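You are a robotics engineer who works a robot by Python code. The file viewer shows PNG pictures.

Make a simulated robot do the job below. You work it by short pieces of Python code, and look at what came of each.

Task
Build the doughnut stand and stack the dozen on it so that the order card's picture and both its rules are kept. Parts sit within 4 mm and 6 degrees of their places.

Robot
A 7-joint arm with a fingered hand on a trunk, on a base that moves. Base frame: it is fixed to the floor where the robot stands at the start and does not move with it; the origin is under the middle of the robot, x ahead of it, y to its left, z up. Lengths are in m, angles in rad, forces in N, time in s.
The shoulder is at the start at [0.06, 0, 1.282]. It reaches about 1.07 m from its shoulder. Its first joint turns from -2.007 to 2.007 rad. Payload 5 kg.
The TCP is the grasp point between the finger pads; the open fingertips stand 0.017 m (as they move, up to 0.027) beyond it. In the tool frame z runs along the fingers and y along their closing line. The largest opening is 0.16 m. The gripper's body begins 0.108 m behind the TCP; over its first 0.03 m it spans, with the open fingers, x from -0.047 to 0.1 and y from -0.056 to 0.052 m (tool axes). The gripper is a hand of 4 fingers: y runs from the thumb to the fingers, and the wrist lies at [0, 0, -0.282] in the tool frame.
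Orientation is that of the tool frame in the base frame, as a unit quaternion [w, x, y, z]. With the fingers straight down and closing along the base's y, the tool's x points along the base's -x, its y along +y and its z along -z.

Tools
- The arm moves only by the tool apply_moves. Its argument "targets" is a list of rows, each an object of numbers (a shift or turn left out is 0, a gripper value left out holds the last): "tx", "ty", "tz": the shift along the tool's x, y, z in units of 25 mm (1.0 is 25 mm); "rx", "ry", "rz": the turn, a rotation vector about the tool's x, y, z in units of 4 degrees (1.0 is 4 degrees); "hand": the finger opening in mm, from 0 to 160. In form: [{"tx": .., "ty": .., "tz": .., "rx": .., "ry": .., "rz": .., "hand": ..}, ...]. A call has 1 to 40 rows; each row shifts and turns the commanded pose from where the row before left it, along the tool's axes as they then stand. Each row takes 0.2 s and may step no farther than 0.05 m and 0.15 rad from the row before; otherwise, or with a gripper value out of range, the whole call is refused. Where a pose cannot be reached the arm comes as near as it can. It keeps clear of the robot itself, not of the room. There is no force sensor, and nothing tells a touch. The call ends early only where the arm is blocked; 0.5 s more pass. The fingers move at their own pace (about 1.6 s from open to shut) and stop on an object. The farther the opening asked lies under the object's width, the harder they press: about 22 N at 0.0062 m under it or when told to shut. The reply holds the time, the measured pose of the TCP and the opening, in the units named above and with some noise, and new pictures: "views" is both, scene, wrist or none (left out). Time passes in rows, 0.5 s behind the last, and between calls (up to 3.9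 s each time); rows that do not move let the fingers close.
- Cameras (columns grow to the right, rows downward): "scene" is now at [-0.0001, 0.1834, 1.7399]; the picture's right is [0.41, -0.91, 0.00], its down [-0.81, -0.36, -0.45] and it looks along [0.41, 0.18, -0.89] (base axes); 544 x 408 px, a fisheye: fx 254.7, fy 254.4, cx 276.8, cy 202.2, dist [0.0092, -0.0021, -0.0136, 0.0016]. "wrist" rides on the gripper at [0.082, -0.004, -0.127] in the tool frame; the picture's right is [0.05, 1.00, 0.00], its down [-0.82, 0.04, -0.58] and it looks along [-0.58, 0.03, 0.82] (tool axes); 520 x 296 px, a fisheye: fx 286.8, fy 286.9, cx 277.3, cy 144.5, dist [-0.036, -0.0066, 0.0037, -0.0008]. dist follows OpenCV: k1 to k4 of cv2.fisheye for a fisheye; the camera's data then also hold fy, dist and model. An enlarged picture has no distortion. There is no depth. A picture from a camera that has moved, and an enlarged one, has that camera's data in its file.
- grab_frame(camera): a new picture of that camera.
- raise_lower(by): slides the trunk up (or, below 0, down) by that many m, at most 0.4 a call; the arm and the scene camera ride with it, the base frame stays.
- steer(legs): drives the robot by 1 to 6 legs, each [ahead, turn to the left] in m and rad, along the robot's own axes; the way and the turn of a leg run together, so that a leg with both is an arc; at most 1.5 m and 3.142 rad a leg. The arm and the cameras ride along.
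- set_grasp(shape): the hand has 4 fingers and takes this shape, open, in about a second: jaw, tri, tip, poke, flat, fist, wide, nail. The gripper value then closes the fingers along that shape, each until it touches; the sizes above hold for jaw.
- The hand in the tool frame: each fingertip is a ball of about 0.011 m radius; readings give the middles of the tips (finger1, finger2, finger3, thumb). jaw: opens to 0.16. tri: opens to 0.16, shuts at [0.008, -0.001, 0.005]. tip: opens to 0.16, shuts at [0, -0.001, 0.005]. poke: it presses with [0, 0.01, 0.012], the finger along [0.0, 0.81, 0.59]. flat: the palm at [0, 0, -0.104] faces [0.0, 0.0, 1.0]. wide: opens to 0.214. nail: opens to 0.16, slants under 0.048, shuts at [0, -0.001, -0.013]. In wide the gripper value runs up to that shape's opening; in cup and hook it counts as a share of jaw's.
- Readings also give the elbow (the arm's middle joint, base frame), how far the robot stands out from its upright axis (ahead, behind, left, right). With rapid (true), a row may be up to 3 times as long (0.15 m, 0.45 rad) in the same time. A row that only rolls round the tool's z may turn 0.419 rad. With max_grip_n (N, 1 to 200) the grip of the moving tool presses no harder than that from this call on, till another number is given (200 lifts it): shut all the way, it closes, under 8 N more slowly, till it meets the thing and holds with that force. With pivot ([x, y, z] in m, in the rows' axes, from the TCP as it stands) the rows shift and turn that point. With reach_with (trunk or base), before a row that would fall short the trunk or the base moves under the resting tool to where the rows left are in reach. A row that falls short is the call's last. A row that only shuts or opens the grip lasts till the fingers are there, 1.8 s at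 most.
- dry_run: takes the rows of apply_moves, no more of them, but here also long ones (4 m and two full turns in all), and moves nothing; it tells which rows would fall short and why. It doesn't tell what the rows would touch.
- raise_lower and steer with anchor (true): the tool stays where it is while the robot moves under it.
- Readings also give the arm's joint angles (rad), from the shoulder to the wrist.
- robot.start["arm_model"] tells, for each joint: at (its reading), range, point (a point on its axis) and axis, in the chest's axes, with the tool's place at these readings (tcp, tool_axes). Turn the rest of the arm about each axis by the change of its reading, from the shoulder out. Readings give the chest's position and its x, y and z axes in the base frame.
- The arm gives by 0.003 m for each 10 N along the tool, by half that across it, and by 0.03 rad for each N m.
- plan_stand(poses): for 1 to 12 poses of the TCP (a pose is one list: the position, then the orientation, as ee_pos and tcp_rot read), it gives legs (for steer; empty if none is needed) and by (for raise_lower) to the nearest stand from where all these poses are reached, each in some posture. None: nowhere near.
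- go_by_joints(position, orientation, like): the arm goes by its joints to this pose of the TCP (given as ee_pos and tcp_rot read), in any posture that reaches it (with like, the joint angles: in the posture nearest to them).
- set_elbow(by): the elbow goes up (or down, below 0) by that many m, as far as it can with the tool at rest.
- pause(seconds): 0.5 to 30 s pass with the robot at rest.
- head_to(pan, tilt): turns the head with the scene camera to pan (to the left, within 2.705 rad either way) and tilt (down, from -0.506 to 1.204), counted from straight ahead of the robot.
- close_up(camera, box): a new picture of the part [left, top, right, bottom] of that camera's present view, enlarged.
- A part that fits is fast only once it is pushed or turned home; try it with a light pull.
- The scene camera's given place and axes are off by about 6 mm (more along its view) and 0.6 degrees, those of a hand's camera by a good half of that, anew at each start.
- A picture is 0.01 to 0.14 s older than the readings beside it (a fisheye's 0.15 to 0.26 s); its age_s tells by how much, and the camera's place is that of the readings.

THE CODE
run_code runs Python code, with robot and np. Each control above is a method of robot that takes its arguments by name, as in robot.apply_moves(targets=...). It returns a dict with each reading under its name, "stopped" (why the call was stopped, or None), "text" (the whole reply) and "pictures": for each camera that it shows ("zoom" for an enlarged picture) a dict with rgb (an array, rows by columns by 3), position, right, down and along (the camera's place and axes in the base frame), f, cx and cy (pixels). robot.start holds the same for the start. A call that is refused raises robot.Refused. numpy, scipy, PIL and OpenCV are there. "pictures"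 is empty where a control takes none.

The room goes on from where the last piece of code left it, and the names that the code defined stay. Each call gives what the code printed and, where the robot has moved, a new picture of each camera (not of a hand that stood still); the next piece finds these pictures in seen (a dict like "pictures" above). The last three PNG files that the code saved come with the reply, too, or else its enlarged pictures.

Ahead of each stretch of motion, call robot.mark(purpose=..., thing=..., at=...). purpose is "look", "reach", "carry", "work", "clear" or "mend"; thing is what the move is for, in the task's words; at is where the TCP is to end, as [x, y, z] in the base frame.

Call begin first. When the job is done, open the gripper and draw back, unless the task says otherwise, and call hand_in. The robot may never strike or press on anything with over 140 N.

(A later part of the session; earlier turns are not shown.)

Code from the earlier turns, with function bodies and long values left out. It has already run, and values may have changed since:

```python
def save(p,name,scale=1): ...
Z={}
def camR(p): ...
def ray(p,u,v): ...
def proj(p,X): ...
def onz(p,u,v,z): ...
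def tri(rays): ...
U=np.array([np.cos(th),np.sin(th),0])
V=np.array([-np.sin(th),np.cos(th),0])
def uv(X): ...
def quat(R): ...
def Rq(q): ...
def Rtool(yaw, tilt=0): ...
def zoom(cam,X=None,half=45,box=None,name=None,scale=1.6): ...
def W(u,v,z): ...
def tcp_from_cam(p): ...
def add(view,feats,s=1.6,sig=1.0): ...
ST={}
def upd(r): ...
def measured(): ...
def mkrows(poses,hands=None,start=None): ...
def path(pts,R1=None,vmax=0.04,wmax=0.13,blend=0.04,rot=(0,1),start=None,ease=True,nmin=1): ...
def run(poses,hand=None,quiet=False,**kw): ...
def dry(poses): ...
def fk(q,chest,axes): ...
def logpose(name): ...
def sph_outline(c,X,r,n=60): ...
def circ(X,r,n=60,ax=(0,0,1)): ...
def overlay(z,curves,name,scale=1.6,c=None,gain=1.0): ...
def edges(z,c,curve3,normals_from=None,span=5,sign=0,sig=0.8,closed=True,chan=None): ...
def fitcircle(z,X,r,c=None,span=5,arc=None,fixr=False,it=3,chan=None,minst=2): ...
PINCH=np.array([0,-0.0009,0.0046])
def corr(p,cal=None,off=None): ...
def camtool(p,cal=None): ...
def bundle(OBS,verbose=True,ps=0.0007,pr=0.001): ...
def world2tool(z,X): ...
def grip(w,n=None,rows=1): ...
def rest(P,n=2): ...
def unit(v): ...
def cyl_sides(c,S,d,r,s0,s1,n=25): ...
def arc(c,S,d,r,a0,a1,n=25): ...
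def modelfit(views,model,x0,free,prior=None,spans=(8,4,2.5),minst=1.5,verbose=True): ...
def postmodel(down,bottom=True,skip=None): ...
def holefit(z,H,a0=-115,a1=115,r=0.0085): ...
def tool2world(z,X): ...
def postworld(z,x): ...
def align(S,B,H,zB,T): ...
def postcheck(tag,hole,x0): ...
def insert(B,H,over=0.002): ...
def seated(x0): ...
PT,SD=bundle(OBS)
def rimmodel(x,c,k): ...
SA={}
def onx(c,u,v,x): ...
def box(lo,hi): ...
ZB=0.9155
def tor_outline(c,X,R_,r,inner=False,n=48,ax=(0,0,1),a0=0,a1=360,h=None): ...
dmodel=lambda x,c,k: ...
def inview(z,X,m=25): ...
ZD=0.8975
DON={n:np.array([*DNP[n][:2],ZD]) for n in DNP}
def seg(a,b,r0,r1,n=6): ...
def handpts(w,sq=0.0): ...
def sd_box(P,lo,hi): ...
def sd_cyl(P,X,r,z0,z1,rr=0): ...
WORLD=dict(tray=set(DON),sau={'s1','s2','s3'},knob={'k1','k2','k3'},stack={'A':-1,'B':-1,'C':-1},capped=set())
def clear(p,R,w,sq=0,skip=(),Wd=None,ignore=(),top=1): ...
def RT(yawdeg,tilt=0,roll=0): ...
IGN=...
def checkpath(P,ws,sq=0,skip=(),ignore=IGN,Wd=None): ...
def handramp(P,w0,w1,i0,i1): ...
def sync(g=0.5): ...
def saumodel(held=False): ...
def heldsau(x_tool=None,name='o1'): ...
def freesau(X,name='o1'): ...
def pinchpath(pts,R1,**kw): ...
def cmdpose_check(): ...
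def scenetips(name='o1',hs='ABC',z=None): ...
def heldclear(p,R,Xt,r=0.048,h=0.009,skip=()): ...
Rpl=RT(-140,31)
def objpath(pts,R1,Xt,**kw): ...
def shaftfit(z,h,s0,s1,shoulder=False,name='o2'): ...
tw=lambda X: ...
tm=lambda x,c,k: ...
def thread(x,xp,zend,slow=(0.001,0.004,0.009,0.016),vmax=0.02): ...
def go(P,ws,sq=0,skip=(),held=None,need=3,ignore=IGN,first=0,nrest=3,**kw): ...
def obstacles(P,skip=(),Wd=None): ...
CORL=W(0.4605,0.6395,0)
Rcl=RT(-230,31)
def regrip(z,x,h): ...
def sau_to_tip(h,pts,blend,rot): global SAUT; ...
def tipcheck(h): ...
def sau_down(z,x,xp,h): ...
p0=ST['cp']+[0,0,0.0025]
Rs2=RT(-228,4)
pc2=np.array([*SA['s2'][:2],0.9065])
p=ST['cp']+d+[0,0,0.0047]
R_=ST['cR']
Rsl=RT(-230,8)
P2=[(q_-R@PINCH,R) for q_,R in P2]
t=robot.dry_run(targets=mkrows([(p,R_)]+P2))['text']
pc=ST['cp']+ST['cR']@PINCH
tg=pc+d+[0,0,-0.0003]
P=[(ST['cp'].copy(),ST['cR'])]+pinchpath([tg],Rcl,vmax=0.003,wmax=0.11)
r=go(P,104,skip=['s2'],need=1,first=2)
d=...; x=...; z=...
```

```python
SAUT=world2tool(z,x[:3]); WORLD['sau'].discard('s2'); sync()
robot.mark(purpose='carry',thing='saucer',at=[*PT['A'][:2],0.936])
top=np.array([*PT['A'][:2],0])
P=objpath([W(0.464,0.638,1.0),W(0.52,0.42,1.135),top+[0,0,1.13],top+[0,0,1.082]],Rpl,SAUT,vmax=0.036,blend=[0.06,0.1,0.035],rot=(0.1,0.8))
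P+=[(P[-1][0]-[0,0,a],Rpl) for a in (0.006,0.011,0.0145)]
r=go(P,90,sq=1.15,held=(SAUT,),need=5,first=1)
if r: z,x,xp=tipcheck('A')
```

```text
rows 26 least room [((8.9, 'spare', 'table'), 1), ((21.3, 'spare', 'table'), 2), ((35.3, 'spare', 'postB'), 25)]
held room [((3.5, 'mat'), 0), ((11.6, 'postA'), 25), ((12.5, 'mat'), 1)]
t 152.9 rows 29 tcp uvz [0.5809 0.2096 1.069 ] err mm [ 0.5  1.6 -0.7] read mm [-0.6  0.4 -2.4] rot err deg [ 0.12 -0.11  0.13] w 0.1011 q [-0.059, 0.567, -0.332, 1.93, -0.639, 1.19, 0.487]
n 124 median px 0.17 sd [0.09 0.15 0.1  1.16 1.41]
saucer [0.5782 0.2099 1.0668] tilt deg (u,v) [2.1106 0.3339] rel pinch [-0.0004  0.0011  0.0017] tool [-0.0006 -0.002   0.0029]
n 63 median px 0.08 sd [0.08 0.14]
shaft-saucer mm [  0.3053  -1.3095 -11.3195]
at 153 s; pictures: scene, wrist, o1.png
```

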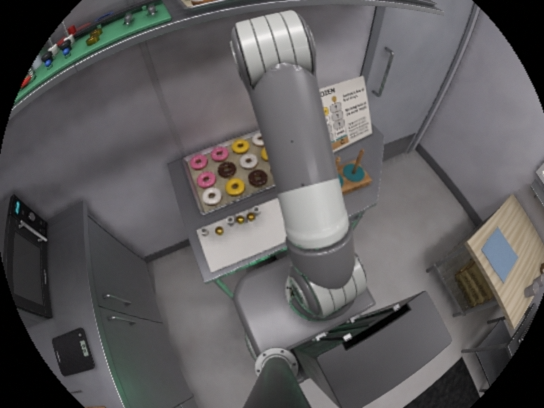

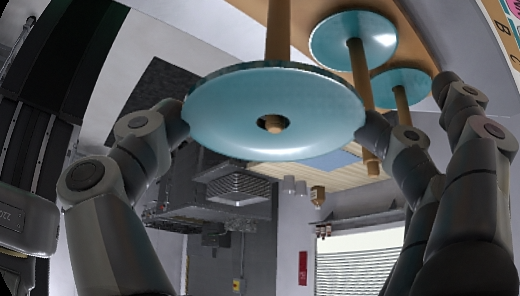

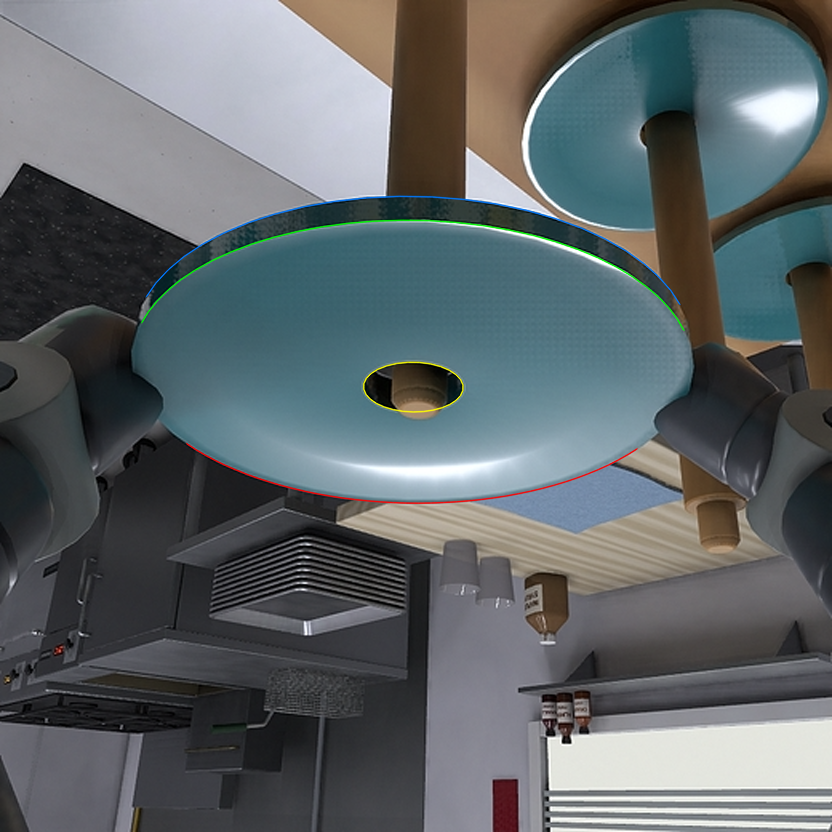

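```python
rel=(x[:3]-tool2world(z,PINCH))[2]
P=thread(x,xp,0.9335+rel,slow=(0.0002,0.001,0.004,0.009,0.016))
r=go(P,90,sq=1.15,ignore=IGN+[('body','postA')],need=4,nrest=2)
if r: z,x=heldsau()
```

```text
rows 14 least room [((10.8, 'spare', 'sauB'), 13), ((13.1, 'spare', 'board'), 12), ((16.1, 'spare', 'board'), 11)]
t 156.2 rows 16 tcp uvz [0.5809 0.2068 0.9393] err mm [0.1 0.1 1.2] read mm [ 0.7 -1.  -0.6] rot err deg [ 0.13 -0.14  0.14] w 0.1011 q [-0.026, 0.84, -0.293, 1.895, -0.539, 0.923, 0.648]
n 108 median px 0.16 sd [0.09 0.13 0.1  1.1  1.21]
saucer [0.5781 0.207  0.9371] tilt deg (u,v) [2.1697 0.4789] rel pinch [-0.0003  0.0011  0.0017] tool [-0.0005 -0.0019  0.0029]
at 156 s; pictures: scene, wrist, o1.png
```

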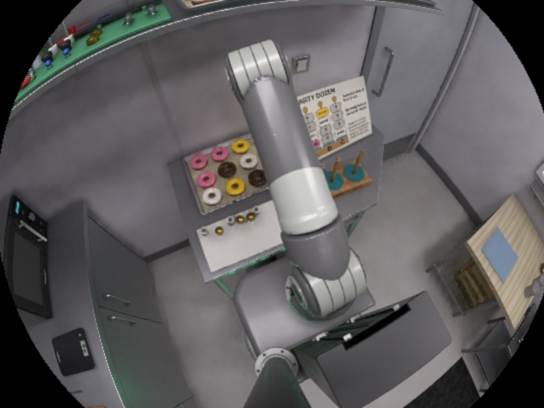

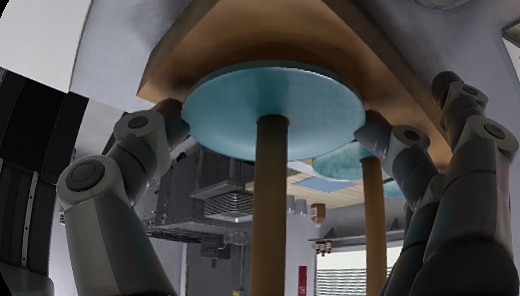

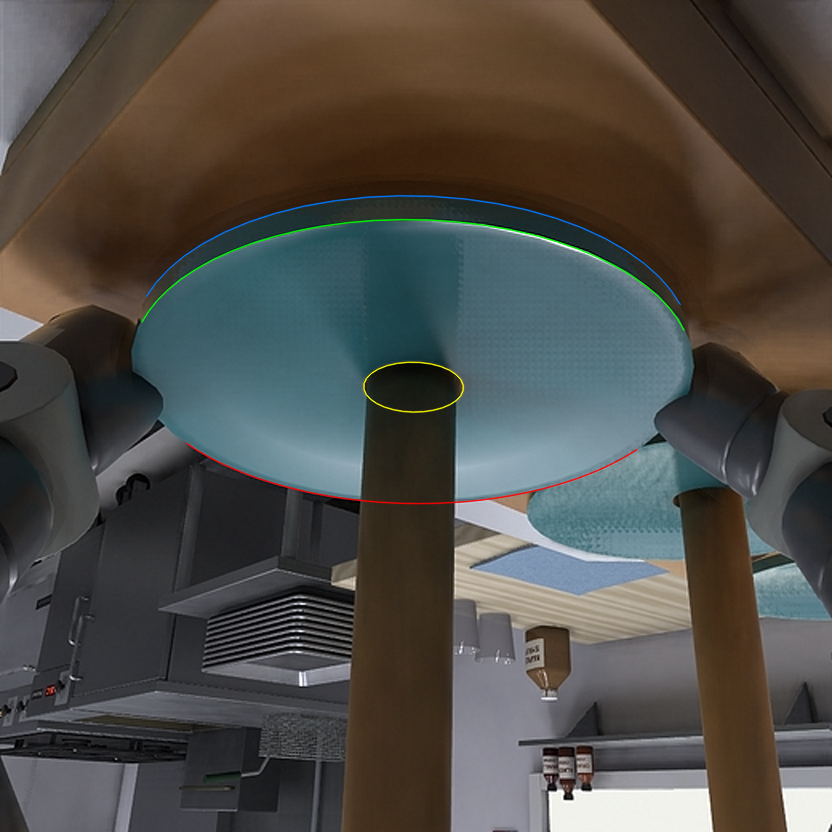

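```python
WORLD['stack']['A']=0
for n in DON:  # refit centres with a common shape
    X=DON[n]; vs=[k for k in ['w1a','w1b','w2tray'] if inview(Z[k],X,50)]
    m_=lambda x,c,k:[tor_outline(c,x[:3],0.0266,0.0137,h=0.010,a0=75,a1=285,n=30),tor_outline(c,x[:3],0.0266,0.0137,True,16,a0=-70,a1=70,h=0.010)]
    xx=modelfit([(Z[k],corr(Z[k])) for k in vs],m_,[*X[:2],0.9025],[0,1],spans=(5,3,2),verbose=False); DON[n][:2]=xx[:2]
print({n:uv(DON[n])[:2].round(4).tolist() for n in DON})
ZP=0.8995
yaws=np.arange(-290,41,5); names=list(DON)
def pertable(p,R,w,sq):
    H=handpts(w,sq); nm=np.array(sum([[k]*len(v) for k,v in H.items()],[])); A_=np.vstack(list(H.values())); P_=p+A_[:,:3]@R.T; out={}
    Wd=dict(WORLD,tray=set(DON),stack={'A':4,'B':4,'C':4})
    for k,d in obstacles(P_,(),Wd).items():
        d=d-A_[:,3]
        if k in('trayfloor','table'): d=np.where((nm=='finger')|(nm=='thumb'),1,d+0.006)
        out[k]=d.min()*1000
    return out
PICK={}
for n in names:
    for tilt in (0,31):
        T=np.zeros((len(yaws),13))
        for a,yaw in enumerate(yaws):
            R=RT(yaw,tilt); p=np.array([*DON[n][:2],ZP])-R@PINCH
            o1=pertable(p,R,0.090,0); o2=pertable(p,R,0.082,0.55); o3=pertable(p+[0,0,0.014],R,0.082,1.15)
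            o={k:min(o1[k],o2[k],o3[k]) for k in o1}
            T[a,:12]=[o[m] if m!=n else 99 for m in names]; T[a,12]=min(v for k,v in o.items() if k not in names)
        PICK[n,tilt]=T
for n in names:
    for tilt in (0,31):
        cl=PICK[n,tilt].min(1); print(n,tilt,[(int(y),round(c_,1)) for y,c_ in zip(yaws,cl) if c_>1.5])
```

```text
{'P1': [0.9276, 0.5579], 'P2': [0.9281, 0.4574], 'Y1': [0.9291, 0.3566], 'W1': [0.9302, 0.2552], 'P3': [0.8164, 0.5534], 'C1': [0.8279, 0.4567], 'W2': [0.8292, 0.3556], 'Y2': [0.8303, 0.2544], 'W3': [0.7274, 0.5558], 'Y3': [0.7283, 0.4555], 'C2': [0.729, 0.3549], 'C3': [0.7301, 0.2532]}
P1 0 []
P1 31 []
P2 0 []
P2 31 []
Y1 0 []
Y1 31 []
W1 0 []
W1 31 []
P3 0 [(-40, np.float64(2.0)), (40, np.float64(2.0))]
P3 31 [(-45, np.float64(3.6))]
C1 0 []
C1 31 []
W2 0 []
W2 31 []
Y2 0 [(-220, np.float64(1.8)), (-140, np.float64(1.8))]
Y2 31 []
W3 0 []
W3 31 []
Y3 0 []
Y3 31 []
C2 0 []
C2 31 []
C3 0 []
C3 31 []
at 156 s; pictures: none, as the robot has not moved
```

```python
def pt(k,a,b,z_,s=1.6): return uv(onz(corr(Z[k]),a/s,b/s,z_))
for z_ in (0.893,0.897,0.901):
    print(z_,'near outer',pt('w1a',500,59,z_)[0].round(4),pt('trayR',400,777,z_)[0].round(4),'| right outer',pt('w1a',120,400,z_)[1].round(4),pt('trayR',768,450,z_)[1].round(4),'| left outer',pt('w1b',705,235,z_)[1].round(4),pt('trayL',205,430,z_)[1].round(4),pt('s1mat',80,130,z_)[1].round(4),'| far outer',pt('w1a',500,808,z_)[0].round(4),pt('trayR',400,122,z_)[0].round(4))
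print('floor edges',pt('w1a',500,100,0.8825),pt('w1a',170,300,0.8825),pt('w1a',470,755,0.8825),pt('w1b',640,215,0.8825),'lip inner',pt('w1a',500,70,0.897))
for n,tilt in [('C3',0),('W3',0),('C2',0),('P3',0),('P1',0),('W1',0)]:
    print(n,tilt)
    s=''
    for yaw in range(-290,41,10):
        R=RT(yaw,tilt); p=np.array([*DON[n][:2],ZP])-R@PINCH
        a=clear(p,R,0.090,0,[n],None,IGN); b=clear(p,R,0.082,0.55,[n],None,IGN)
        s+=f' {yaw}:{min(a,b)}'
    print(s.replace("'",""))
```

```text
0.893 near outer 0.6663 0.6686 | right outer 0.1807 0.1863 | left outer 0.6281 0.6295 0.626 | far outer 1.0046 1.0017
0.897 near outer 0.6656 0.6657 | right outer 0.1825 0.1862 | left outer 0.6254 0.6274 0.6256 | far outer 1.0004 0.9972
0.901 near outer 0.6648 0.6628 | right outer 0.1843 0.1862 | left outer 0.6228 0.6253 0.6253 | far outer 0.9963 0.9927
floor edges [0.6811 0.3263 0.8825] [0.7544 0.203  0.8825] [0.9798 0.3033 0.8825] [0.6992 0.6074 0.8825] lip inner [0.6688 0.3278 0.897 ]
C3 0
 -290:(-15.7, spare, board) -280:(-17.3, spare, board) -270:(-17.3, spare, board) -260:(-17.3, spare, board) -250:(-17.3, spare, board) -240:(-17.3, spare, board) -230:(-17.3, spare, board) -220:(-13.6, spare, board) -210:(-5.3, spare, board) -200:(-8.1, finger, rim) -190:(-9.2, spare, card) -180:(-10.0, thumb, C2) -170:(-8.6, finger, rim) -160:(-8.1, finger, rim) -150:(-4.7, finger, rim) -140:(0.7, finger, rim) -130:(-3.6, thumb, rim) -120:(-13.9, spare, Y2) -110:(-14.6, spare, Y2) -100:(-14.6, spare, Y2) -90:(-14.5, spare, Y2) -80:(-14.6, spare, Y2) -70:(-14.6, spare, Y2) -60:(-14.6, spare, W2) -50:(-13.8, spare, W2) -40:(-12.3, spare, W2) -30:(-14.6, spare, W2) -20:(-14.6, spare, C2) -10:(-14.6, spare, C2) 0:(-14.6, spare, C2) 10:(-14.6, spare, C2) 20:(-14.6, spare, C2) 30:(-14.6, spare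, C2) 40:(-2.6, spare, C2)
W3 0
 -290:(-14.8, thumb, P3) -280:(-20.5, thumb, P3) -270:(-22.2, thumb, P3) -260:(-19.1, thumb, P3) -250:(-12.5, thumb, P3) -240:(-8.4, finger, rim) -230:(-4.0, finger, rim) -220:(-2.6, thumb, rim) -210:(-14.0, spare, Y3) -200:(-14.6, spare, Y3) -190:(-14.6, spare, Y3) -180:(-14.5, spare, Y3) -170:(-14.6, spare, Y3) -160:(-14.6, spare, Y3) -150:(-14.6, spare, C1) -140:(-14.0, spare, C1) -130:(-13.4, spare, C1) -120:(-14.6, spare, C1) -110:(-14.6, spare, P3) -100:(-18.8, finger, P3) -90:(-20.3, finger, P3) -80:(-17.4, finger, P3) -70:(-14.6, spare, P3) -60:(-9.8, spare, P3) -50:(-5.8, thumb, rim) -40:(-0.3, finger, rim) -30:(-5.6, finger, rim) -20:(-8.5, finger, rim) -10:(-9.1, thumb, Y3) 0:(-11.3, thumb, Y3) 10:(-9.6, thumb, Y3) 20:(-8.5, finger, rim) 30:(-5.6, finger, rim) 40:(-0.3, finger, rim)
C2 0
 -290:(-8.6, finger, rim) -280:(-9.2, thumb, W2) -270:(-11.4, thumb, W2) -260:(-9.6, thumb, W2) -250:(-8.6, finger, rim) -240:(-7.5, finger, rim) -230:(-2.5, finger, rim) -220:(-0.6, spare, C3) -210:(-14.1, spare, C3) -200:(-14.6, spare, C3) -190:(-14.6, spare, C3) -180:(-14.6, spare, C3) -170:(-14.6, spare, C3) -160:(-14.6, spare, C3) -150:(-14.6, spare, C3) -140:(-13.3, spare, Y2) -130:(-12.9, spare, Y2) -120:(-14.6, spare, Y2) -110:(-14.6, spare, W2) -100:(-14.6, spare, W2) -90:(-14.5, spare, W2) -80:(-14.6, spare, W2) -70:(-14.6, spare, W2) -60:(-14.6, spare, C1) -50:(-13.9, spare, C1) -40:(-12.7, spare, C1) -30:(-14.6, spare, C1) -20:(-14.6, spare, Y3) -10:(-14.6, spare, Y3) 0:(-14.5, spare, Y3) 10:(-14.6, spare, Y3) 20:(-14.6, spare, Y3) 30:(-14.5, spare, Y3) 40:(-2.1, spare, Y3)
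P3 0
 -290:(-14.6, spare, W3) -280:(-18.8, finger, W3) -270:(-20.3, finger, W3) -260:(-17.4, finger, W3) -250:(-14.6, spare, W3) -240:(-14.6, spare, Y3) -230:(-14.6, spare, Y3) -220:(-14.3, spare, Y3) -210:(-14.6, spare, Y3) -200:(-14.6, spare, C1) -190:(-14.6, spare, C1) -180:(-14.6, spare, C1) -170:(-14.6, spare, C1) -160:(-14.6, spare, C1) -150:(-14.6, spare, C1) -140:(-13.6, spare, P2) -130:(-5.1, spare, P2) -120:(-14.1, spare, P2) -110:(-14.8, thumb, W3) -100:(-20.5, thumb, W3) -90:(-22.2, thumb, W3) -80:(-19.1, thumb, W3) -70:(-14.6, spare, P1) -60:(-14.6, spare, P1) -50:(-5.4, spare, P1) -40:(2.0, finger, rim) -30:(-3.4, finger, rim) -20:(-7.1, finger, rim) -10:(-8.7, thumb, C1) 0:(-13.3, thumb, C1) 10:(-14.0, thumb, C1) 20:(-10.7, thumb, C1) 30:(-4.1, thumb, C1) 40:(2.0, finger, rim)
P1 0
 -290:(-14.6, spare, P3) -280:(-14.6, spare, P3) -270:(-14.6, spare, P3) -260:(-14.6, spare, P3) -250:(-14.6, spare, P3) -240:(-14.6, spare, C1) -230:(-13.7, spare, C1) -220:(-13.0, spare, C1) -210:(-14.6, spare, C1) -200:(-14.6, spare, P2) -190:(-14.6, spare, P2) -180:(-14.4, spare, P2) -170:(-14.6, spare, P2) -160:(-14.6, spare, P2) -150:(-14.4, spare, P2) -140:(-22.2, spare, wall) -130:(-34.0, spare, wall) -120:(-42.2, spare, wall) -110:(-46.7, spare, wall) -100:(-47.3, spare, wall) -90:(-44.0, spare, wall) -80:(-47.3, spare, wall) -70:(-46.7, spare, wall) -60:(-42.2, spare, wall) -50:(-34.0, spare, wall) -40:(-22.2, spare, wall) -30:(-7.4, finger, rim) -20:(-8.6, finger, rim) -10:(-9.0, thumb, P2) 0:(-11.1, thumb, P2) 10:(-9.2, thumb, P2) 20:(-8.6, finger, rim) 30:(-7.4, finger, rim) 40:(-2.4, finger, rim)
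W1 0
 -290:(-14.6, spare, Y2) -280:(-14.6, spare, Y2) -270:(-14.4, spare, Y2) -260:(-14.6, spare, Y2) -250:(-14.6, spare, Y2) -240:(-14.4, spare, Y2) -230:(-3.8, thumb, rim) -220:(-1.7, cam, wall) -210:(-8.9, cam, wall) -200:(-13.7, cam, wall) -190:(-15.8, cam, wall) -180:(-15.2, cam, wall) -170:(-14.7, cam, wall) -160:(-11.5, cam, wall) -150:(-9.9, spare, wall) -140:(-24.8, spare, wall) -130:(-36.5, spare, wall) -120:(-44.8, spare, wall) -110:(-49.3, spare, wall) -100:(-49.9, spare, wall) -90:(-46.6, spare, wall) -80:(-49.9, spare, wall) -70:(-49.3, spare, wall) -60:(-44.8, spare, wall) -50:(-36.5, spare, wall) -40:(-24.8, spare, wall) -30:(-14.1, spare, Y1) -20:(-14.6, spare, Y1) -10:(-14.6, spare, Y1) 0:(-14.6, spare, Y1) 10:(-14.6, spare, Y1) 20:(-14.6, spare, Y1) 30:(-14.6, spare, W2) 40:(-13.3, spare, W2)
at 156 s; pictures: none, as the robot has not moved
```

```python
_o2=obstacles
def sd_rim(Q):
    a=np.abs(Q[:,0]-0.8305)-0.1495; b=np.abs(Q[:,1]-0.405)-0.202   # 0 at the floor's edge
    e=np.where((a>0)&(b>0),np.maximum(np.hypot(a,b),np.maximum(a,b)),np.maximum(a,b))
    pts=np.stack([e,Q[:,2]],1); d=np.full(len(Q),9.)
    poly=np.array([[0,0.8825],[0.011,0.8985],[0.017,0.8985],[0.017,0.893]])
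    for p,q_ in zip(poly[:-1],poly[1:]):
        t=np.clip(((pts-p)@(q_-p))/((q_-p)@(q_-p)),0,1); d=np.minimum(d,np.linalg.norm(pts-p-t[:,None]*(q_-p),axis=1))
    return d
def obstacles(P,skip=(),Wd=None):
    o=_o2(P,skip,Wd); Q=np.stack([P@U,P@V,P[:,2]],1)
    if 'rim' in o: o['rim']=sd_rim(Q)
    if 'mat' in o: o['mat']=sd_box(Q,[0.434,0.322,0.86],[0.615,0.662,0.892])
    return o
ZP=0.9003; ROLL=-2.0
yaws=np.arange(-320,47,2)
def pertable(p,R,w,sq):
    H=handpts(w,sq); nm=np.array(sum([[k]*len(v) for k,v in H.items()],[])); A_=np.vstack(list(H.values())); P_=p+A_[:,:3]@R.T; out={}
    Wd=dict(WORLD,tray=set(DON),stack={'A':4,'B':4,'C':4})
    for k,d in obstacles(P_,(),Wd).items():
        d=d-A_[:,3]
        if k in('trayfloor','table'): d=np.where((nm=='finger')|(nm=='thumb'),1,d+0.005)
        out[k]=d.min()*1000
    return out
import time; t0=time.time()
PICK={}
for n in names:
    for tilt in (0,28):
        T=np.zeros((len(yaws),13))
        for a,yaw in enumerate(yaws):
            R=RT(yaw,tilt,ROLL); p=np.array([*DON[n][:2],ZP])-R@PINCH
            o1=pertable(p,R,0.088,0); o2=pertable(p,R,0.081,0.5); o3=pertable(p+[0,0,0.012],R,0.081,1.15)
            o={k:min(o1[k],o2[k],o3[k]) for k in o1}
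            T[a,:12]=[o[m] if m!=n else 99 for m in names]; T[a,12]=min(v for k,v in o.items() if k not in names)
        PICK[n,tilt]=T
print(time.time()-t0)
def windows(cl,th_=2):
    out=[];i=0
    while i<len(cl):
        if cl[i]>th_:
            j=i
            while j+1<len(cl) and cl[j+1]>th_: j+=1
            k=i+int(np.argmax(cl[i:j+1])); out.append(f'{yaws[i]}..{yaws[j]}({yaws[k]}:{cl[k]:.1f})'); i=j
        i+=1
    return out
for n in names:
    for tilt in (0,28): print(n,tilt,windows(PICK[n,tilt].min(1)),'| alone',windows(PICK[n,tilt][:,12]))
```

```text
52.3041889667511
P1 0 ['-320..-312(-314:5.6)', '34..46(46:5.6)'] | alone ['-320..-306(-314:5.7)', '-234..-226(-228:4.7)', '34..46(46:5.7)']
P1 28 [] | alone ['-308..-306(-308:3.0)']
P2 0 [] | alone ['-320..-308(-320:9.5)', '-232..-226(-228:4.2)', '-24..46(2:26.1)']
P2 28 [] | alone ['-320..-308(-320:9.3)', '-30..46(-26:10.6)']
Y1 0 [] | alone ['-320..-310(-320:8.7)', '-230..-228(-228:3.2)', '-22..46(2:26.1)']
Y1 28 [] | alone ['-320..-310(-320:8.5)', '-30..46(-26:10.6)']
W1 0 [] | alone ['-320..-310(-316:5.4)', '-230..-228(-228:2.2)', '36..46(44:5.4)']
W1 28 [] | alone []
P3 0 ['-320..-320(-320:4.2)', '-42..-24(-36:5.5)', '38..40(40:4.2)'] | alone ['-320..-214(-270:22.8)', '-146..-24(-108:26.1)', '24..46(46:7.2)']
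P3 28 ['-48..-24(-40:8.8)'] | alone ['-310..-214(-304:10.6)', '-146..-82(-130:10.6)', '-50..-24(-42:9.1)']
C1 0 [] | alone ['-320..46(-320:26.1)']
C1 28 [] | alone ['-320..-210(-320:10.6)', '-158..46(-150:10.6)']
W2 0 [] | alone ['-320..46(-320:26.1)']
W2 28 [] | alone ['-320..-210(-320:10.6)', '-156..46(-150:10.6)']
Y2 0 ['-222..-210(-218:5.5)', '-150..-136(-142:5.5)'] | alone ['-320..-210(-268:21.8)', '-150..-38(-88:26.1)', '38..46(46:6.8)']
Y2 28 [] | alone ['-130..-38(-124:10.6)']
W3 0 ['-320..-310(-318:7.5)', '-232..-226(-228:4.2)', '-44..-30(-38:5.5)', '30..46(42:7.5)'] | alone ['-320..-308(-318:7.5)', '-232..-218(-224:5.4)', '-142..-136(-138:3.8)', '-44..-30(-38:5.5)', '30..46(42:7.5)']
W3 28 ['-320..-318(-320:4.7)', '-44..-30(-38:5.8)', '34..42(38:5.1)'] | alone ['-320..-318(-320:4.7)', '-142..-136(-140:3.6)', '-44..-30(-38:5.8)', '30..42(38:5.5)']
Y3 0 ['-312..-308(-312:4.2)', '-232..-226(-228:4.9)'] | alone ['-320..-308(-320:7.6)', '-232..-134(-176:26.1)', '-46..46(-12:26.1)']
Y3 28 ['-320..-316(-320:5.0)', '34..44(38:5.4)'] | alone ['-320..-316(-320:5.0)', '-216..-134(-212:10.6)', '-46..4(-32:10.6)', '34..44(38:5.8)']
C2 0 ['-312..-306(-312:4.5)', '-230..-226(-228:5.3)'] | alone ['-320..-306(-320:7.9)', '-230..-220(-222:6.0)', '-204..-134(-176:26.1)', '-46..46(-12:26.1)']
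C2 28 ['-320..-316(-320:5.1)', '36..44(38:5.7)'] | alone ['-320..-316(-320:5.1)', '-218..-134(-208:10.6)', '-46..4(-34:10.6)', '36..44(38:5.7)']
C3 0 ['-312..-304(-310:5.4)', '-148..-136(-140:5.3)'] | alone ['-320..-304(-310:5.4)', '-148..-132(-140:5.3)', '-48..-40(-44:4.6)', '40..46(46:5.3)']
C3 28 ['-312..-312(-312:2.4)'] | alone ['-312..-312(-312:2.4)', '-48..-40(-44:4.4)']
at 156 s; pictures: none, as the robot has not moved
```

```python
from functools import lru_cache
NEED={'A':'PWYC','B':'CPWY','C':'WYCP'}
HD=0.030; ZS=ZB+0.006
def zlev(k): return ZS+HD*(k-0.5)+(ZP-ZD)
def placeclear(h,k,stack,yaw,tilt):
    R=RT(yaw,tilt,ROLL); Wd=dict(WORLD,stack=dict(stack),tray=set(DON)); out=[]
    for dz,w,sq in ((0,0.081,1.15),(0,0.092,0),(0.04,0.081,1.15),(0.08,0.081,1.15)):
        out.append(clear(np.array([*PT[h][:2],zlev(k)+dz])-R@PINCH,R,w,sq,['post'+h],Wd,[('finger','sau'+h),('thumb','sau'+h),('finger','stack'+h),('thumb','stack'+h)]+IGN))
    return min(out)
for h,st in [('A',dict(A=0,B=0,C=0)),('B',dict(A=1,B=0,C=0)),('C',dict(A=1,B=1,C=0))]:
    print(h,[(y,placeclear(h,1,st,y,29)) for y in ((-45,-50,-55,-60,-70,-120,-130,-140) if h=='A' else (-132,-136,-140,-144,-148))])
for h in 'AB':
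    st=dict(A=4,B=4,C=4); st[h]=1
    print(h,'vertical',[(y,placeclear(h,2,st,y,0)[0]) for y in range(-140,-30,10)],[(y,placeclear(h,2,st,y,0)[0]) for y in range(-320,-210,10)])
idx={n:i for i,n in enumerate(names)}
ok_y=(yaws>=-280)&(yaws<=42)
PL=[-55,-70,-90,-110,-125,-235,-250,-270]
@lru_cache(None)
def best(rem,lev,yprev):
    if not rem: return 0,()
    res=(1e9,())
    for hi,h in enumerate('ABC'):
        if lev[hi]==4: continue
        col=NEED[h][lev[hi]]
        for n in rem:
            if n[0]!=col: continue
            T=PICK[n,0]; cl=np.minimum(T[:,[idx[m] for m in rem]].min(1),T[:,12]); cl=np.where(ok_y,cl,-9)
            cand=[i for i in range(len(yaws)) if cl[i]>2 and (cl[i]>=cl[max(0,i-4):i+5].max() and cl[i]<12 or (cl[i]>=12 and i%5==0))]
            for i in cand:
                y=int(yaws[i]); yp=min(PL,key=lambda a:abs(a-y))
                l2=list(lev); l2[hi]+=1
                sub=best(tuple(m for m in rem if m!=n),tuple(l2),yp)
                cost=sub[0]+(abs(y-yprev)+abs(y-yp))/30+max(0,9-cl[i])**1.5*0.6+0.3*(lev[hi]-min(lev))
                if cost<res[0]: res=(cost,((n,h,lev[hi]+1,y,yp,round(float(cl[i]),1)),)+sub[1])
    return res
print(best(tuple(n for n in names if n not in('P3','C2','W3')),(1,1,1),-140))
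```

```text
A [(-45, (19.3, 'thumb', 'sauB')), (-50, (15.5, 'spare', 'board')), (-55, (11.0, 'spare', 'board')), (-60, (7.9, 'spare', 'board')), (-70, (11.4, 'spare', 'board')), (-120, (17.5, 'spare', 'rim')), (-130, (23.2, 'spare', 'board')), (-140, (15.6, 'spare', 'board'))]
B [(-132, (3.3, 'body', 'postA')), (-136, (9.2, 'body', 'postA')), (-140, (13.7, 'thumb', 'stackA')), (-144, (10.6, 'thumb', 'stackA')), (-148, (7.9, 'thumb', 'stackA'))]
C [(-132, (3.5, 'body', 'postB')), (-136, (9.3, 'body', 'postB')), (-140, (13.7, 'thumb', 'stackB')), (-144, (10.5, 'thumb', 'stackB')), (-148, (7.8, 'thumb', 'stackB'))]
A vertical [(-140, -10.6), (-130, 2.3), (-120, 14.5), (-110, 26.1), (-100, 37.3), (-90, 47.7), (-80, 49.3), (-70, 45.4), (-60, 37.8), (-50, 26.3), (-40, 14.4)] [(-320, 18.4), (-310, 30.3), (-300, 32.9), (-290, 25.8), (-280, 24.1), (-270, 25.1), (-260, 28.7), (-250, 22.3), (-240, 10.3), (-230, -1.6), (-220, -15.6)]
B vertical [(-140, -10.8), (-130, 2.2), (-120, 14.4), (-110, 25.8), (-100, 24.1), (-90, 25.1), (-80, 28.7), (-70, 22.3), (-60, 10.3), (-50, -1.6), (-40, -15.6)] [(-320, -10.6), (-310, 2.3), (-300, 14.5), (-290, 25.9), (-280, 24.1), (-270, 25.1), (-260, 28.6), (-250, 22.4), (-240, 10.5), (-230, -1.5), (-220, -15.4)]
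(np.float64(46.27796422819154), (('Y3', 'C', 2, -180, -125, 20.9), ('C3', 'C', 3, -138, -125, 5.3), ('W2', 'A', 2, -232, -235, 10.7), ('Y2', 'A', 3, -232, -235, 10.2), ('C1', 'A', 4, -230, -235, 13.0), ('P1', 'B', 2, -228, -235, 4.7), ('W1', 'B', 3, -228, -235, 2.2), ('Y1', 'B', 4, -228, -235, 3.2), ('P2', 'C', 4, -228, -235, 4.2)))
at 156 s; pictures: none, as the robot has not moved
```

```python
_t=np.linspace(0,2*np.pi,240,endpoint=False)
def ring_outline(c,X,ax,R_,r,h,p,inner,a0,a1,n):
    cs=np.stack([r*np.sign(np.cos(_t))*np.abs(np.cos(_t))**(2/p),h*np.sign(np.sin(_t))*np.abs(np.sin(_t))**(2/p)],1)
    ax=unit(ax); o=np.array(c['position']); w=unit((o-X)-ax*((o-X)@ax)); b=np.cross(ax,w); t=np.radians(np.linspace(a0,a1,n))
    E=np.outer(np.cos(t),w)+np.outer(np.sin(t),b); C=X+R_*E; d=o-C; A_=(d*E).sum(1); B_=d@ax
    ang=np.arctan2(cs[None,:,0]-A_[:,None],B_[:,None]-cs[None,:,1]); j=ang.argmin(1) if inner else ang.argmax(1)
    return C+cs[j,0][:,None]*E+cs[j,1][:,None]*ax
DSH=[0.0266,0.0139,0.015,2.6]
def donmodel(parts='fnh'):
    def m(x,c,k):
        ax=[x[3],x[4],1]; a=(c,x[:3],ax,*x[5:9]); cu=[]
        if 'f' in parts: cu.append(ring_outline(*a,False,118,242,36))
        if 'n' in parts: cu.append(ring_outline(*a,False,-58,58,30))
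        if 's' in parts: cu+=[ring_outline(*a,False,60,116,12),ring_outline(*a,False,244,300,12)]
        if 'h' in parts: cu.append(ring_outline(*a,True,-50,50,14))
        return cu
    return m
robot.mark(purpose='clear',thing='saucer',at=(ST['cp']+[0,0,0.18]).tolist())
run([(ST['cp'],ST['cR'])],hand=[104],quiet=True); sync()
Rp=RT(-40,29,ROLL); tg=np.array([*DON['P3'][:2],ZP])
pc=ST['cp']+ST['cR']@PINCH
P=pinchpath([[pc[0],pc[1],1.125],W(0.68,0.38,1.11),tg+[0,0,0.12],tg+[0,0,0.026]],Rp,vmax=0.045,wmax=0.145,blend=[0.045,0.1,0.06],rot=(0.24,0.9))
robot.mark(purpose='reach',thing='pink doughnut',at=(tg-Rp@PINCH).tolist())
r=go(P,handramp(P,104,89,8,9),skip=['P3'],ignore=IGN+[('body','postA'),('finger','sauA'),('thumb','sauA')])
if r:
    sync(); z=zoom('wrist',box=[160,0,390,200],name='a',scale=2); zs=zoom('scene',X=PT['B']+[0,0,0.06],name='b')
```

```text
rows 25 least room [((16.4, 'finger', 'sauB'), 0), ((20.6, 'finger', 'sauB'), 1), ((23.0, 'thumb', 'W3'), 24)]
t 162.7 rows 28 tcp uvz [0.8145 0.5557 0.9292] err mm [-0.7  0.3 -1.1] read mm [-2.  -0.7 -1.7] rot err deg [0.11 0.12 0.08] w 0.089 q [-0.492, 0.883, -0.084, 1.749, -1.138, 0.511, 0.326]
at 163 s; pictures: scene, wrist, a.png, b.png
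```

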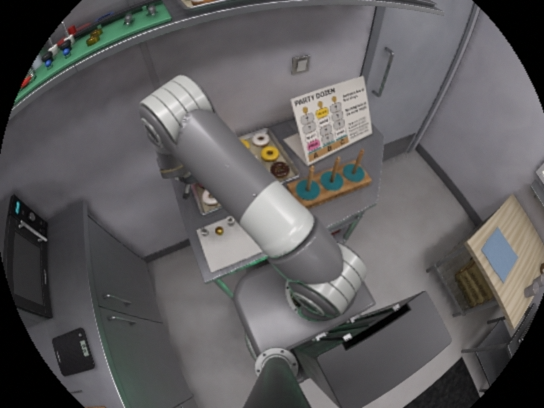

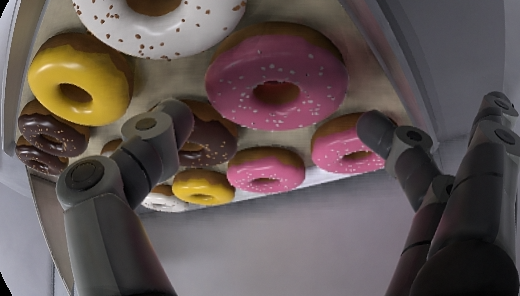

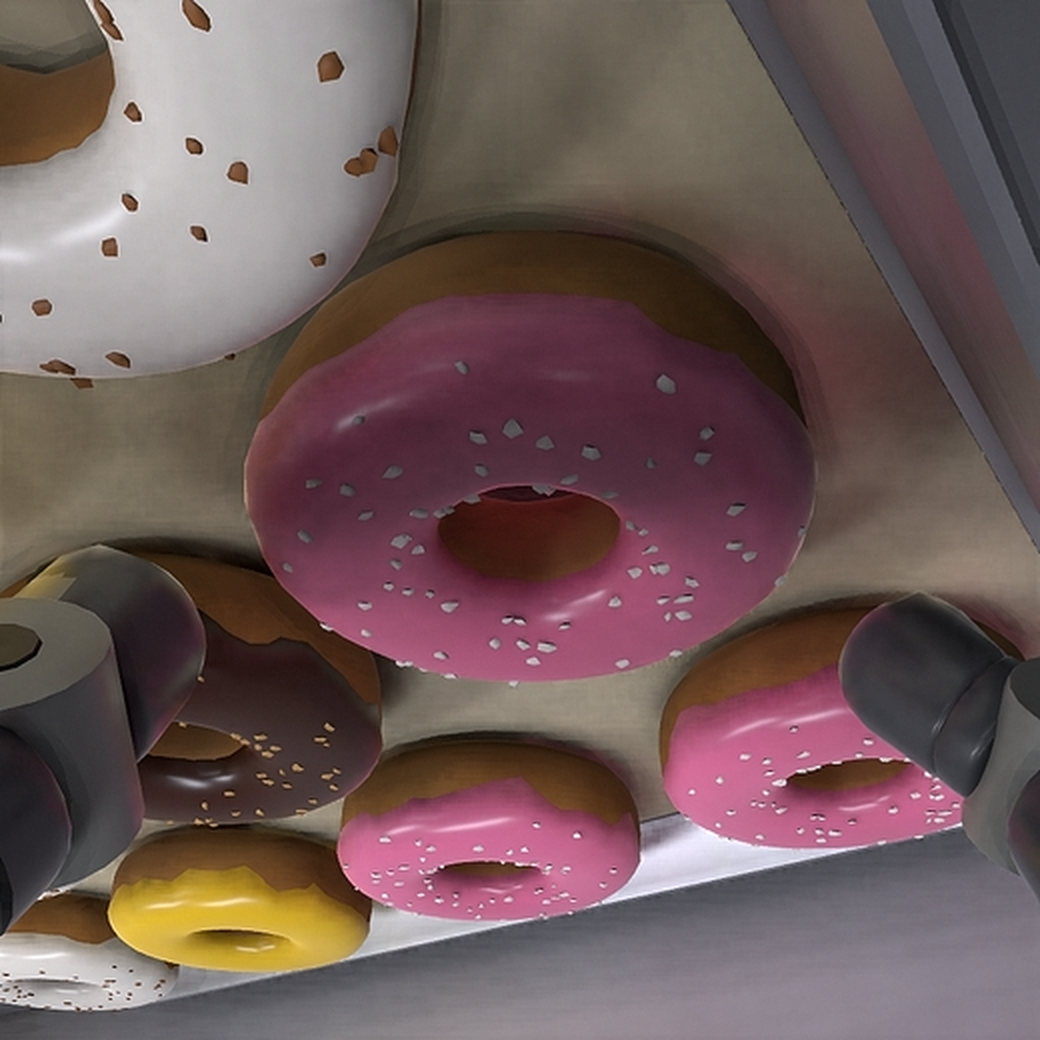

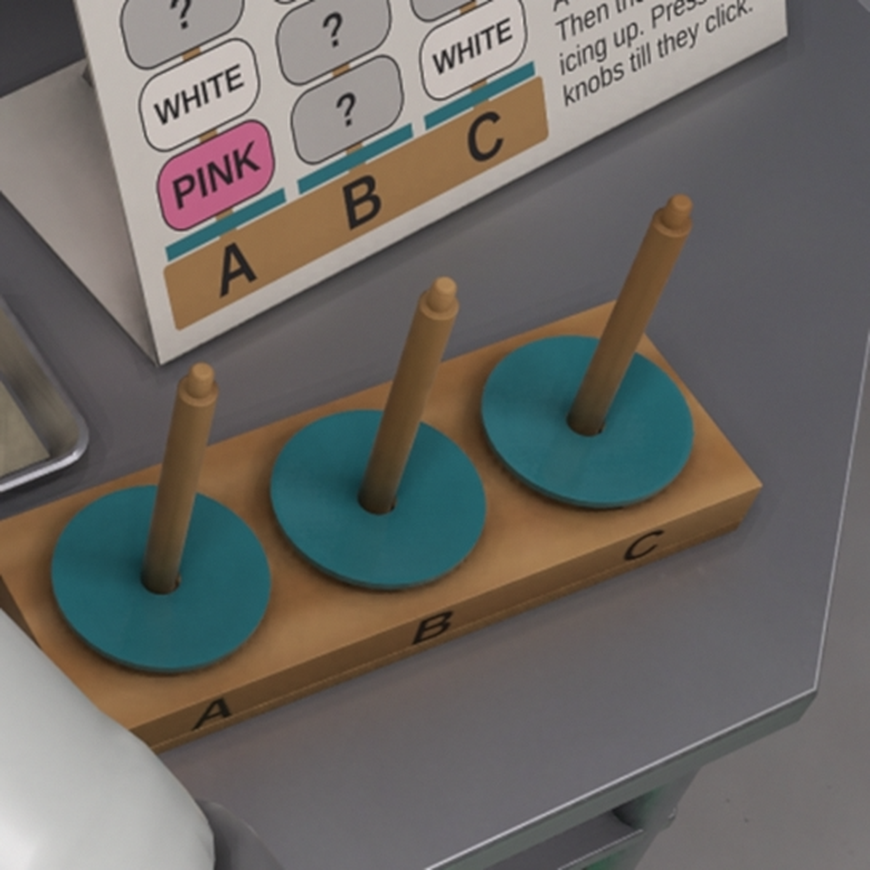

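```python
Z['w30']=z; c=corr(z)
m=donmodel('fnsh')
xd=modelfit([(z,c)],m,[*DON['P3'][:2],ZD,0,0,*DSH],[0,1,2],spans=(10,5,3)); print(uv(xd[:3]),'map',uv(DON['P3']))
xd2=modelfit([(z,c)],m,xd,[0,1,2,5,6,7],prior=lambda x:np.array([(x[5]+x[6]-0.0406)/0.00002]),spans=(5,3,2)); print(uv(xd2[:3]),xd2[5:])
for p_ in (2.0,2.3,3.0):
    xx=xd2.copy(); xx[8]=p_; xx=modelfit([(z,c)],m,xx,[0,1,2,5,6,7],prior=lambda x:np.array([(x[5]+x[6]-0.0406)/0.00002]),spans=(4,2.5)); print(p_,uv(xx[:3]),xx[5:])
overlay(z,m(xd2,c,0),'o1',scale=2,gain=1.5)
print('pinch',uv(tool2world(z,PINCH)))
```

```text
n 104 median px 0.83 sd [0.12 0.05 0.11]
[0.817  0.5543 0.8961] map [0.8164 0.5534 0.8975]
n 105 median px 0.42 sd [0.16 0.07 0.17 0.06 0.06 0.11]
[0.8147 0.5554 0.8984] [0.0263 0.0143 0.0137 2.6   ]
n 105 median px 0.83 sd [0.18 0.09 0.19 0.06 0.06 0.11]
2.0 [0.814  0.556  0.8989] [0.0259 0.0147 0.0154 2.    ]
n 105 median px 0.65 sd [0.2  0.08 0.2  0.06 0.06 0.12]
2.3 [0.8144 0.5557 0.8986] [0.0261 0.0145 0.0145 2.3   ]
n 105 median px 0.46 sd [0.22 0.09 0.22 0.07 0.07 0.13]
3.0 [0.8154 0.555  0.8979] [0.0265 0.0141 0.0131 3.    ]
pinch [0.8157 0.5537 0.9251]
at 163 s; pictures: o1.png
```

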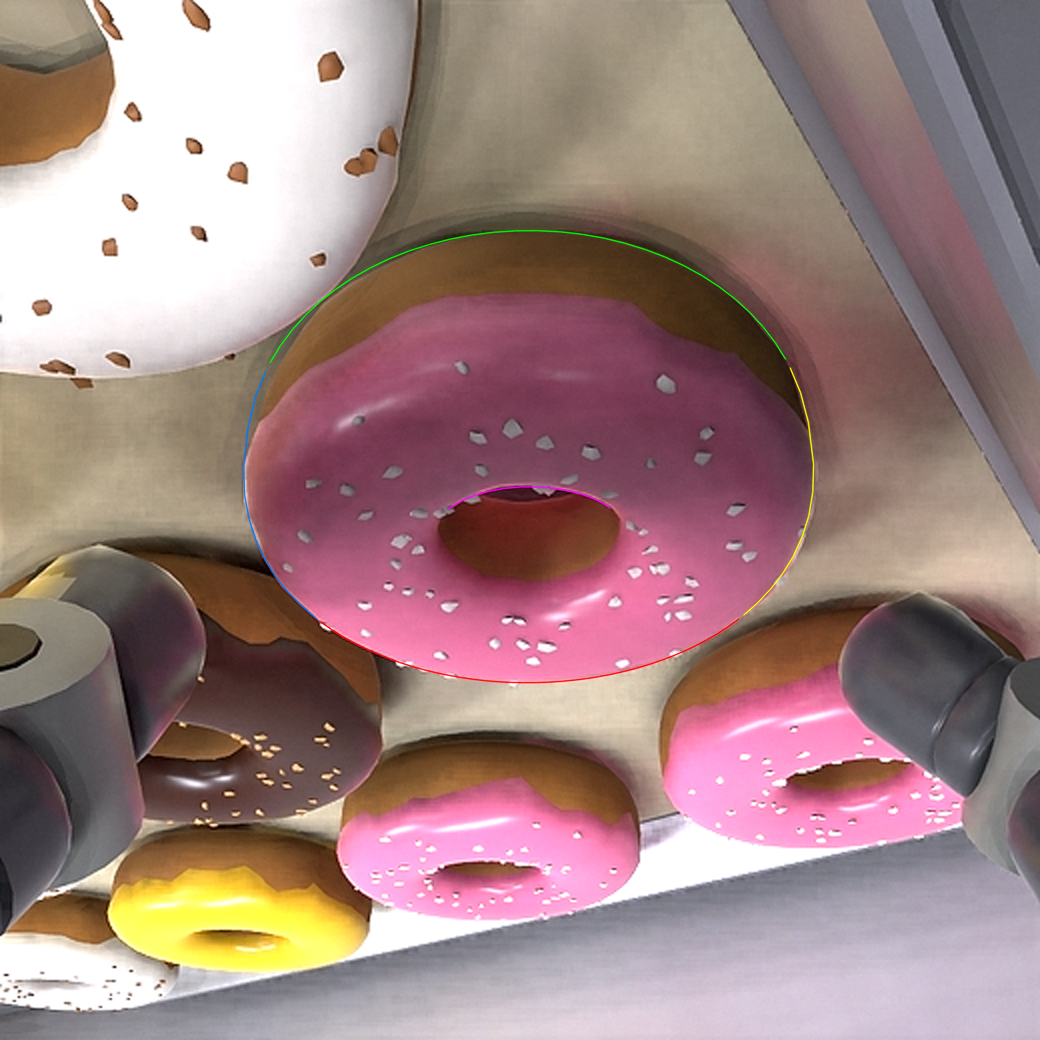

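```python
DSH=[0.0262,0.0140,0.0136,2.7]; ZD=0.897; ZP=0.8997
def donfit(X,parts='fnsh',free=(0,1,2),name='o1',tilt=(0,0),box=(160,0,390,220),spans=(10,5,2.5)):
    z=zoom('wrist',box=list(box)); c=corr(z); m=donmodel(parts)
    x=modelfit([(z,c)],m,[*X,*tilt,*DSH],free,spans=spans)
    print('doughnut',uv(x[:3]),'tilt deg (u,v)',np.degrees(uv(np.array([x[3],x[4],0]))[:2]).round(1),'rel pinch mm',(1000*uv(x[:3]-tool2world(z,PINCH))).round(1),'tool',world2tool(z,x[:3]))
    if name: overlay(z,m(x,c,0),name,scale=1.6,gain=1.3)
    return z,x
xd=modelfit([(z,c)],m,[*DON['P3'][:2],ZD,0,0,*DSH],[0,1,2],spans=(8,4,2.5)); print(uv(xd[:3]))
d=xd[:3]-tool2world(z,PINCH)+[0,0,ZP-ZD]; print(uv(d))
r=go(path([ST['cp']+d],None,vmax=0.011),89,skip=['P3'],need=2,nrest=2)
if r:
    z,x=donfit(xd[:3],'fnh')
```

```text
n 104 median px 0.49 sd [0.1  0.05 0.08]
[0.814  0.5558 0.899 ]
[-0.0017  0.0022 -0.0235]
rows 3 least room [((7.4, 'thumb', 'W3'), 2), ((11.5, 'thumb', 'W3'), 1), ((18.1, 'thumb', 'W3'), 0)]
t 163.8 rows 5 tcp uvz [0.8122 0.5562 0.9066] err mm [-0.6 -1.2  0.5] read mm [-0.2 -0.3 -0.6] rot err deg [-0.01 -0.04  0.  ] w 0.089 q [-0.515, 0.932, -0.108, 1.735, -1.155, 0.478, 0.386]
n 80 median px 0.29 sd [0.11 0.08 0.07]
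doughnut [0.8131 0.5549 0.8984] tilt deg (u,v) [0. 0.] rel pinch mm [-0.3  0.7 -4.2] tool [ 0.0026 -0.0007  0.0079]
at 164 s; pictures: scene, wrist, o1.png
```

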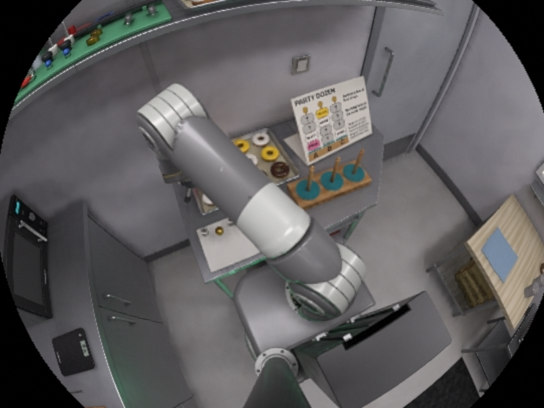

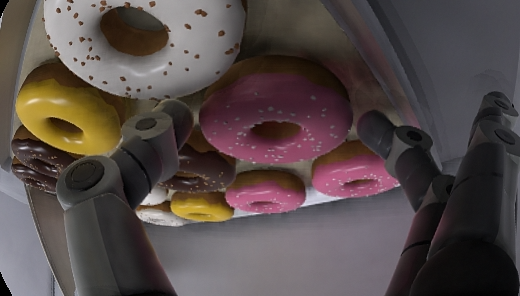

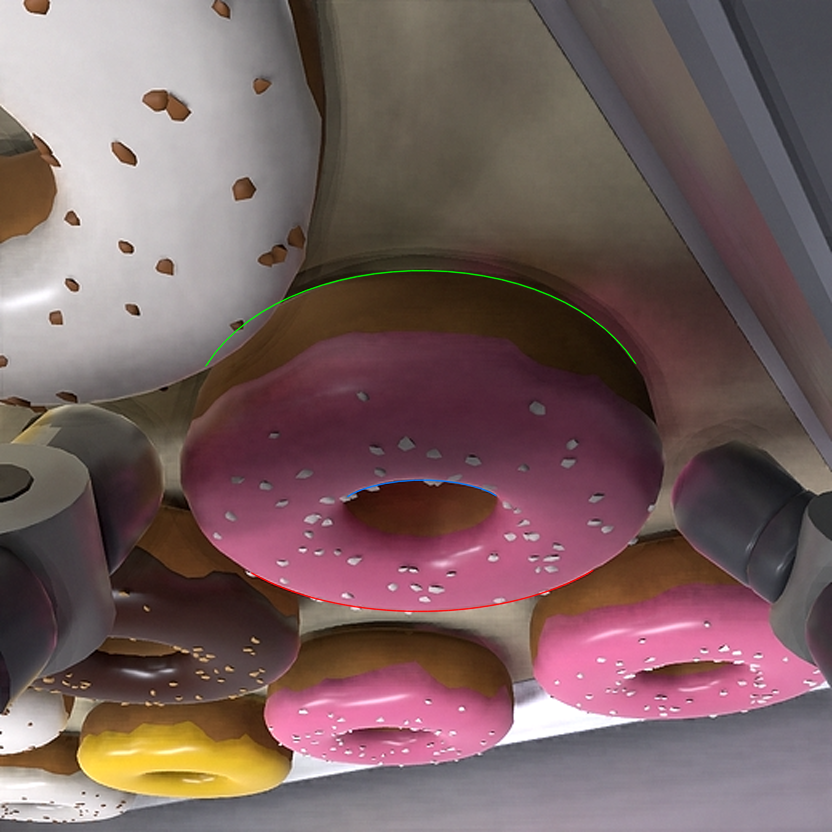

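```python
DSH=[0.0262*1.022,0.0140*1.022,0.0136*1.022,2.7]
z,x=donfit(DON['P3'],'fnh',name=None)
d=x[:3]-tool2world(z,PINCH)+[0,0,0.0025]; print(uv(d))
def closelift(p,n=5,wait=2,lift=(0.003,0.008,0.015,0.022,0.026),at=None,thing=''):
    R_=ST['cR']
    if p is not None: run([(p,R_),(p,R_)],quiet=True)
    p=ST['cp'].copy()
    r=grip(0,n,rows=wait)
    robot.mark(purpose='carry',thing=thing,at=at)
    run([(p+[0,0,a],R_) for a in lift]); print(ST['tips'])
closelift(ST['cp']+d,at=[*PT['A'][:2],0.942],thing='pink doughnut')
z,x=donfit(tool2world(z,PINCH)*0+ST['mp']+ST['mR']@PINCH-[0,0,0.0025],'fnh',free=(0,1,2,3,4))
```

```text
n 80 median px 0.28 sd [0.11 0.08 0.07]
doughnut [0.8155 0.5532 0.8967] tilt deg (u,v) [0. 0.] rel pinch mm [ 2.  -1.  -5.9] tool [ 0.001  -0.0006  0.0109]
[ 0.002  -0.001  -0.0034]
t 166.0 w 0.0735 tips [[0.0, 0.047, 0.0059], [-0.0001, -0.0503, 0.0039]] read mm [ 0.2 -0.5  1.4]
t 167.4 rows 5 tcp uvz [0.8142 0.5553 0.9289] err mm [-0.6 -1.2  0.2] read mm [-0.4 -0.6 -0.9] rot err deg [-0.14 -0.01 -0.07] w 0.0732 q [-0.494, 0.885, -0.087, 1.747, -1.134, 0.51, 0.323]
[[ 0.0295  0.1     0.0019]
 [ 0.      0.047   0.0059]
 [-0.0299  0.0994  0.0014]
 [-0.0001 -0.0503  0.0039]]
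n 80 median px 0.37 sd [0.2  0.09 0.13 2.26 2.36]
doughnut [0.8167 0.5529 0.9219] tilt deg (u,v) [-0.1  0.6] rel pinch mm [ 1.2 -0.3 -3. ] tool [ 0.0004 -0.0005  0.0078]
at 167 s; pictures: scene, wrist, o1.png
```

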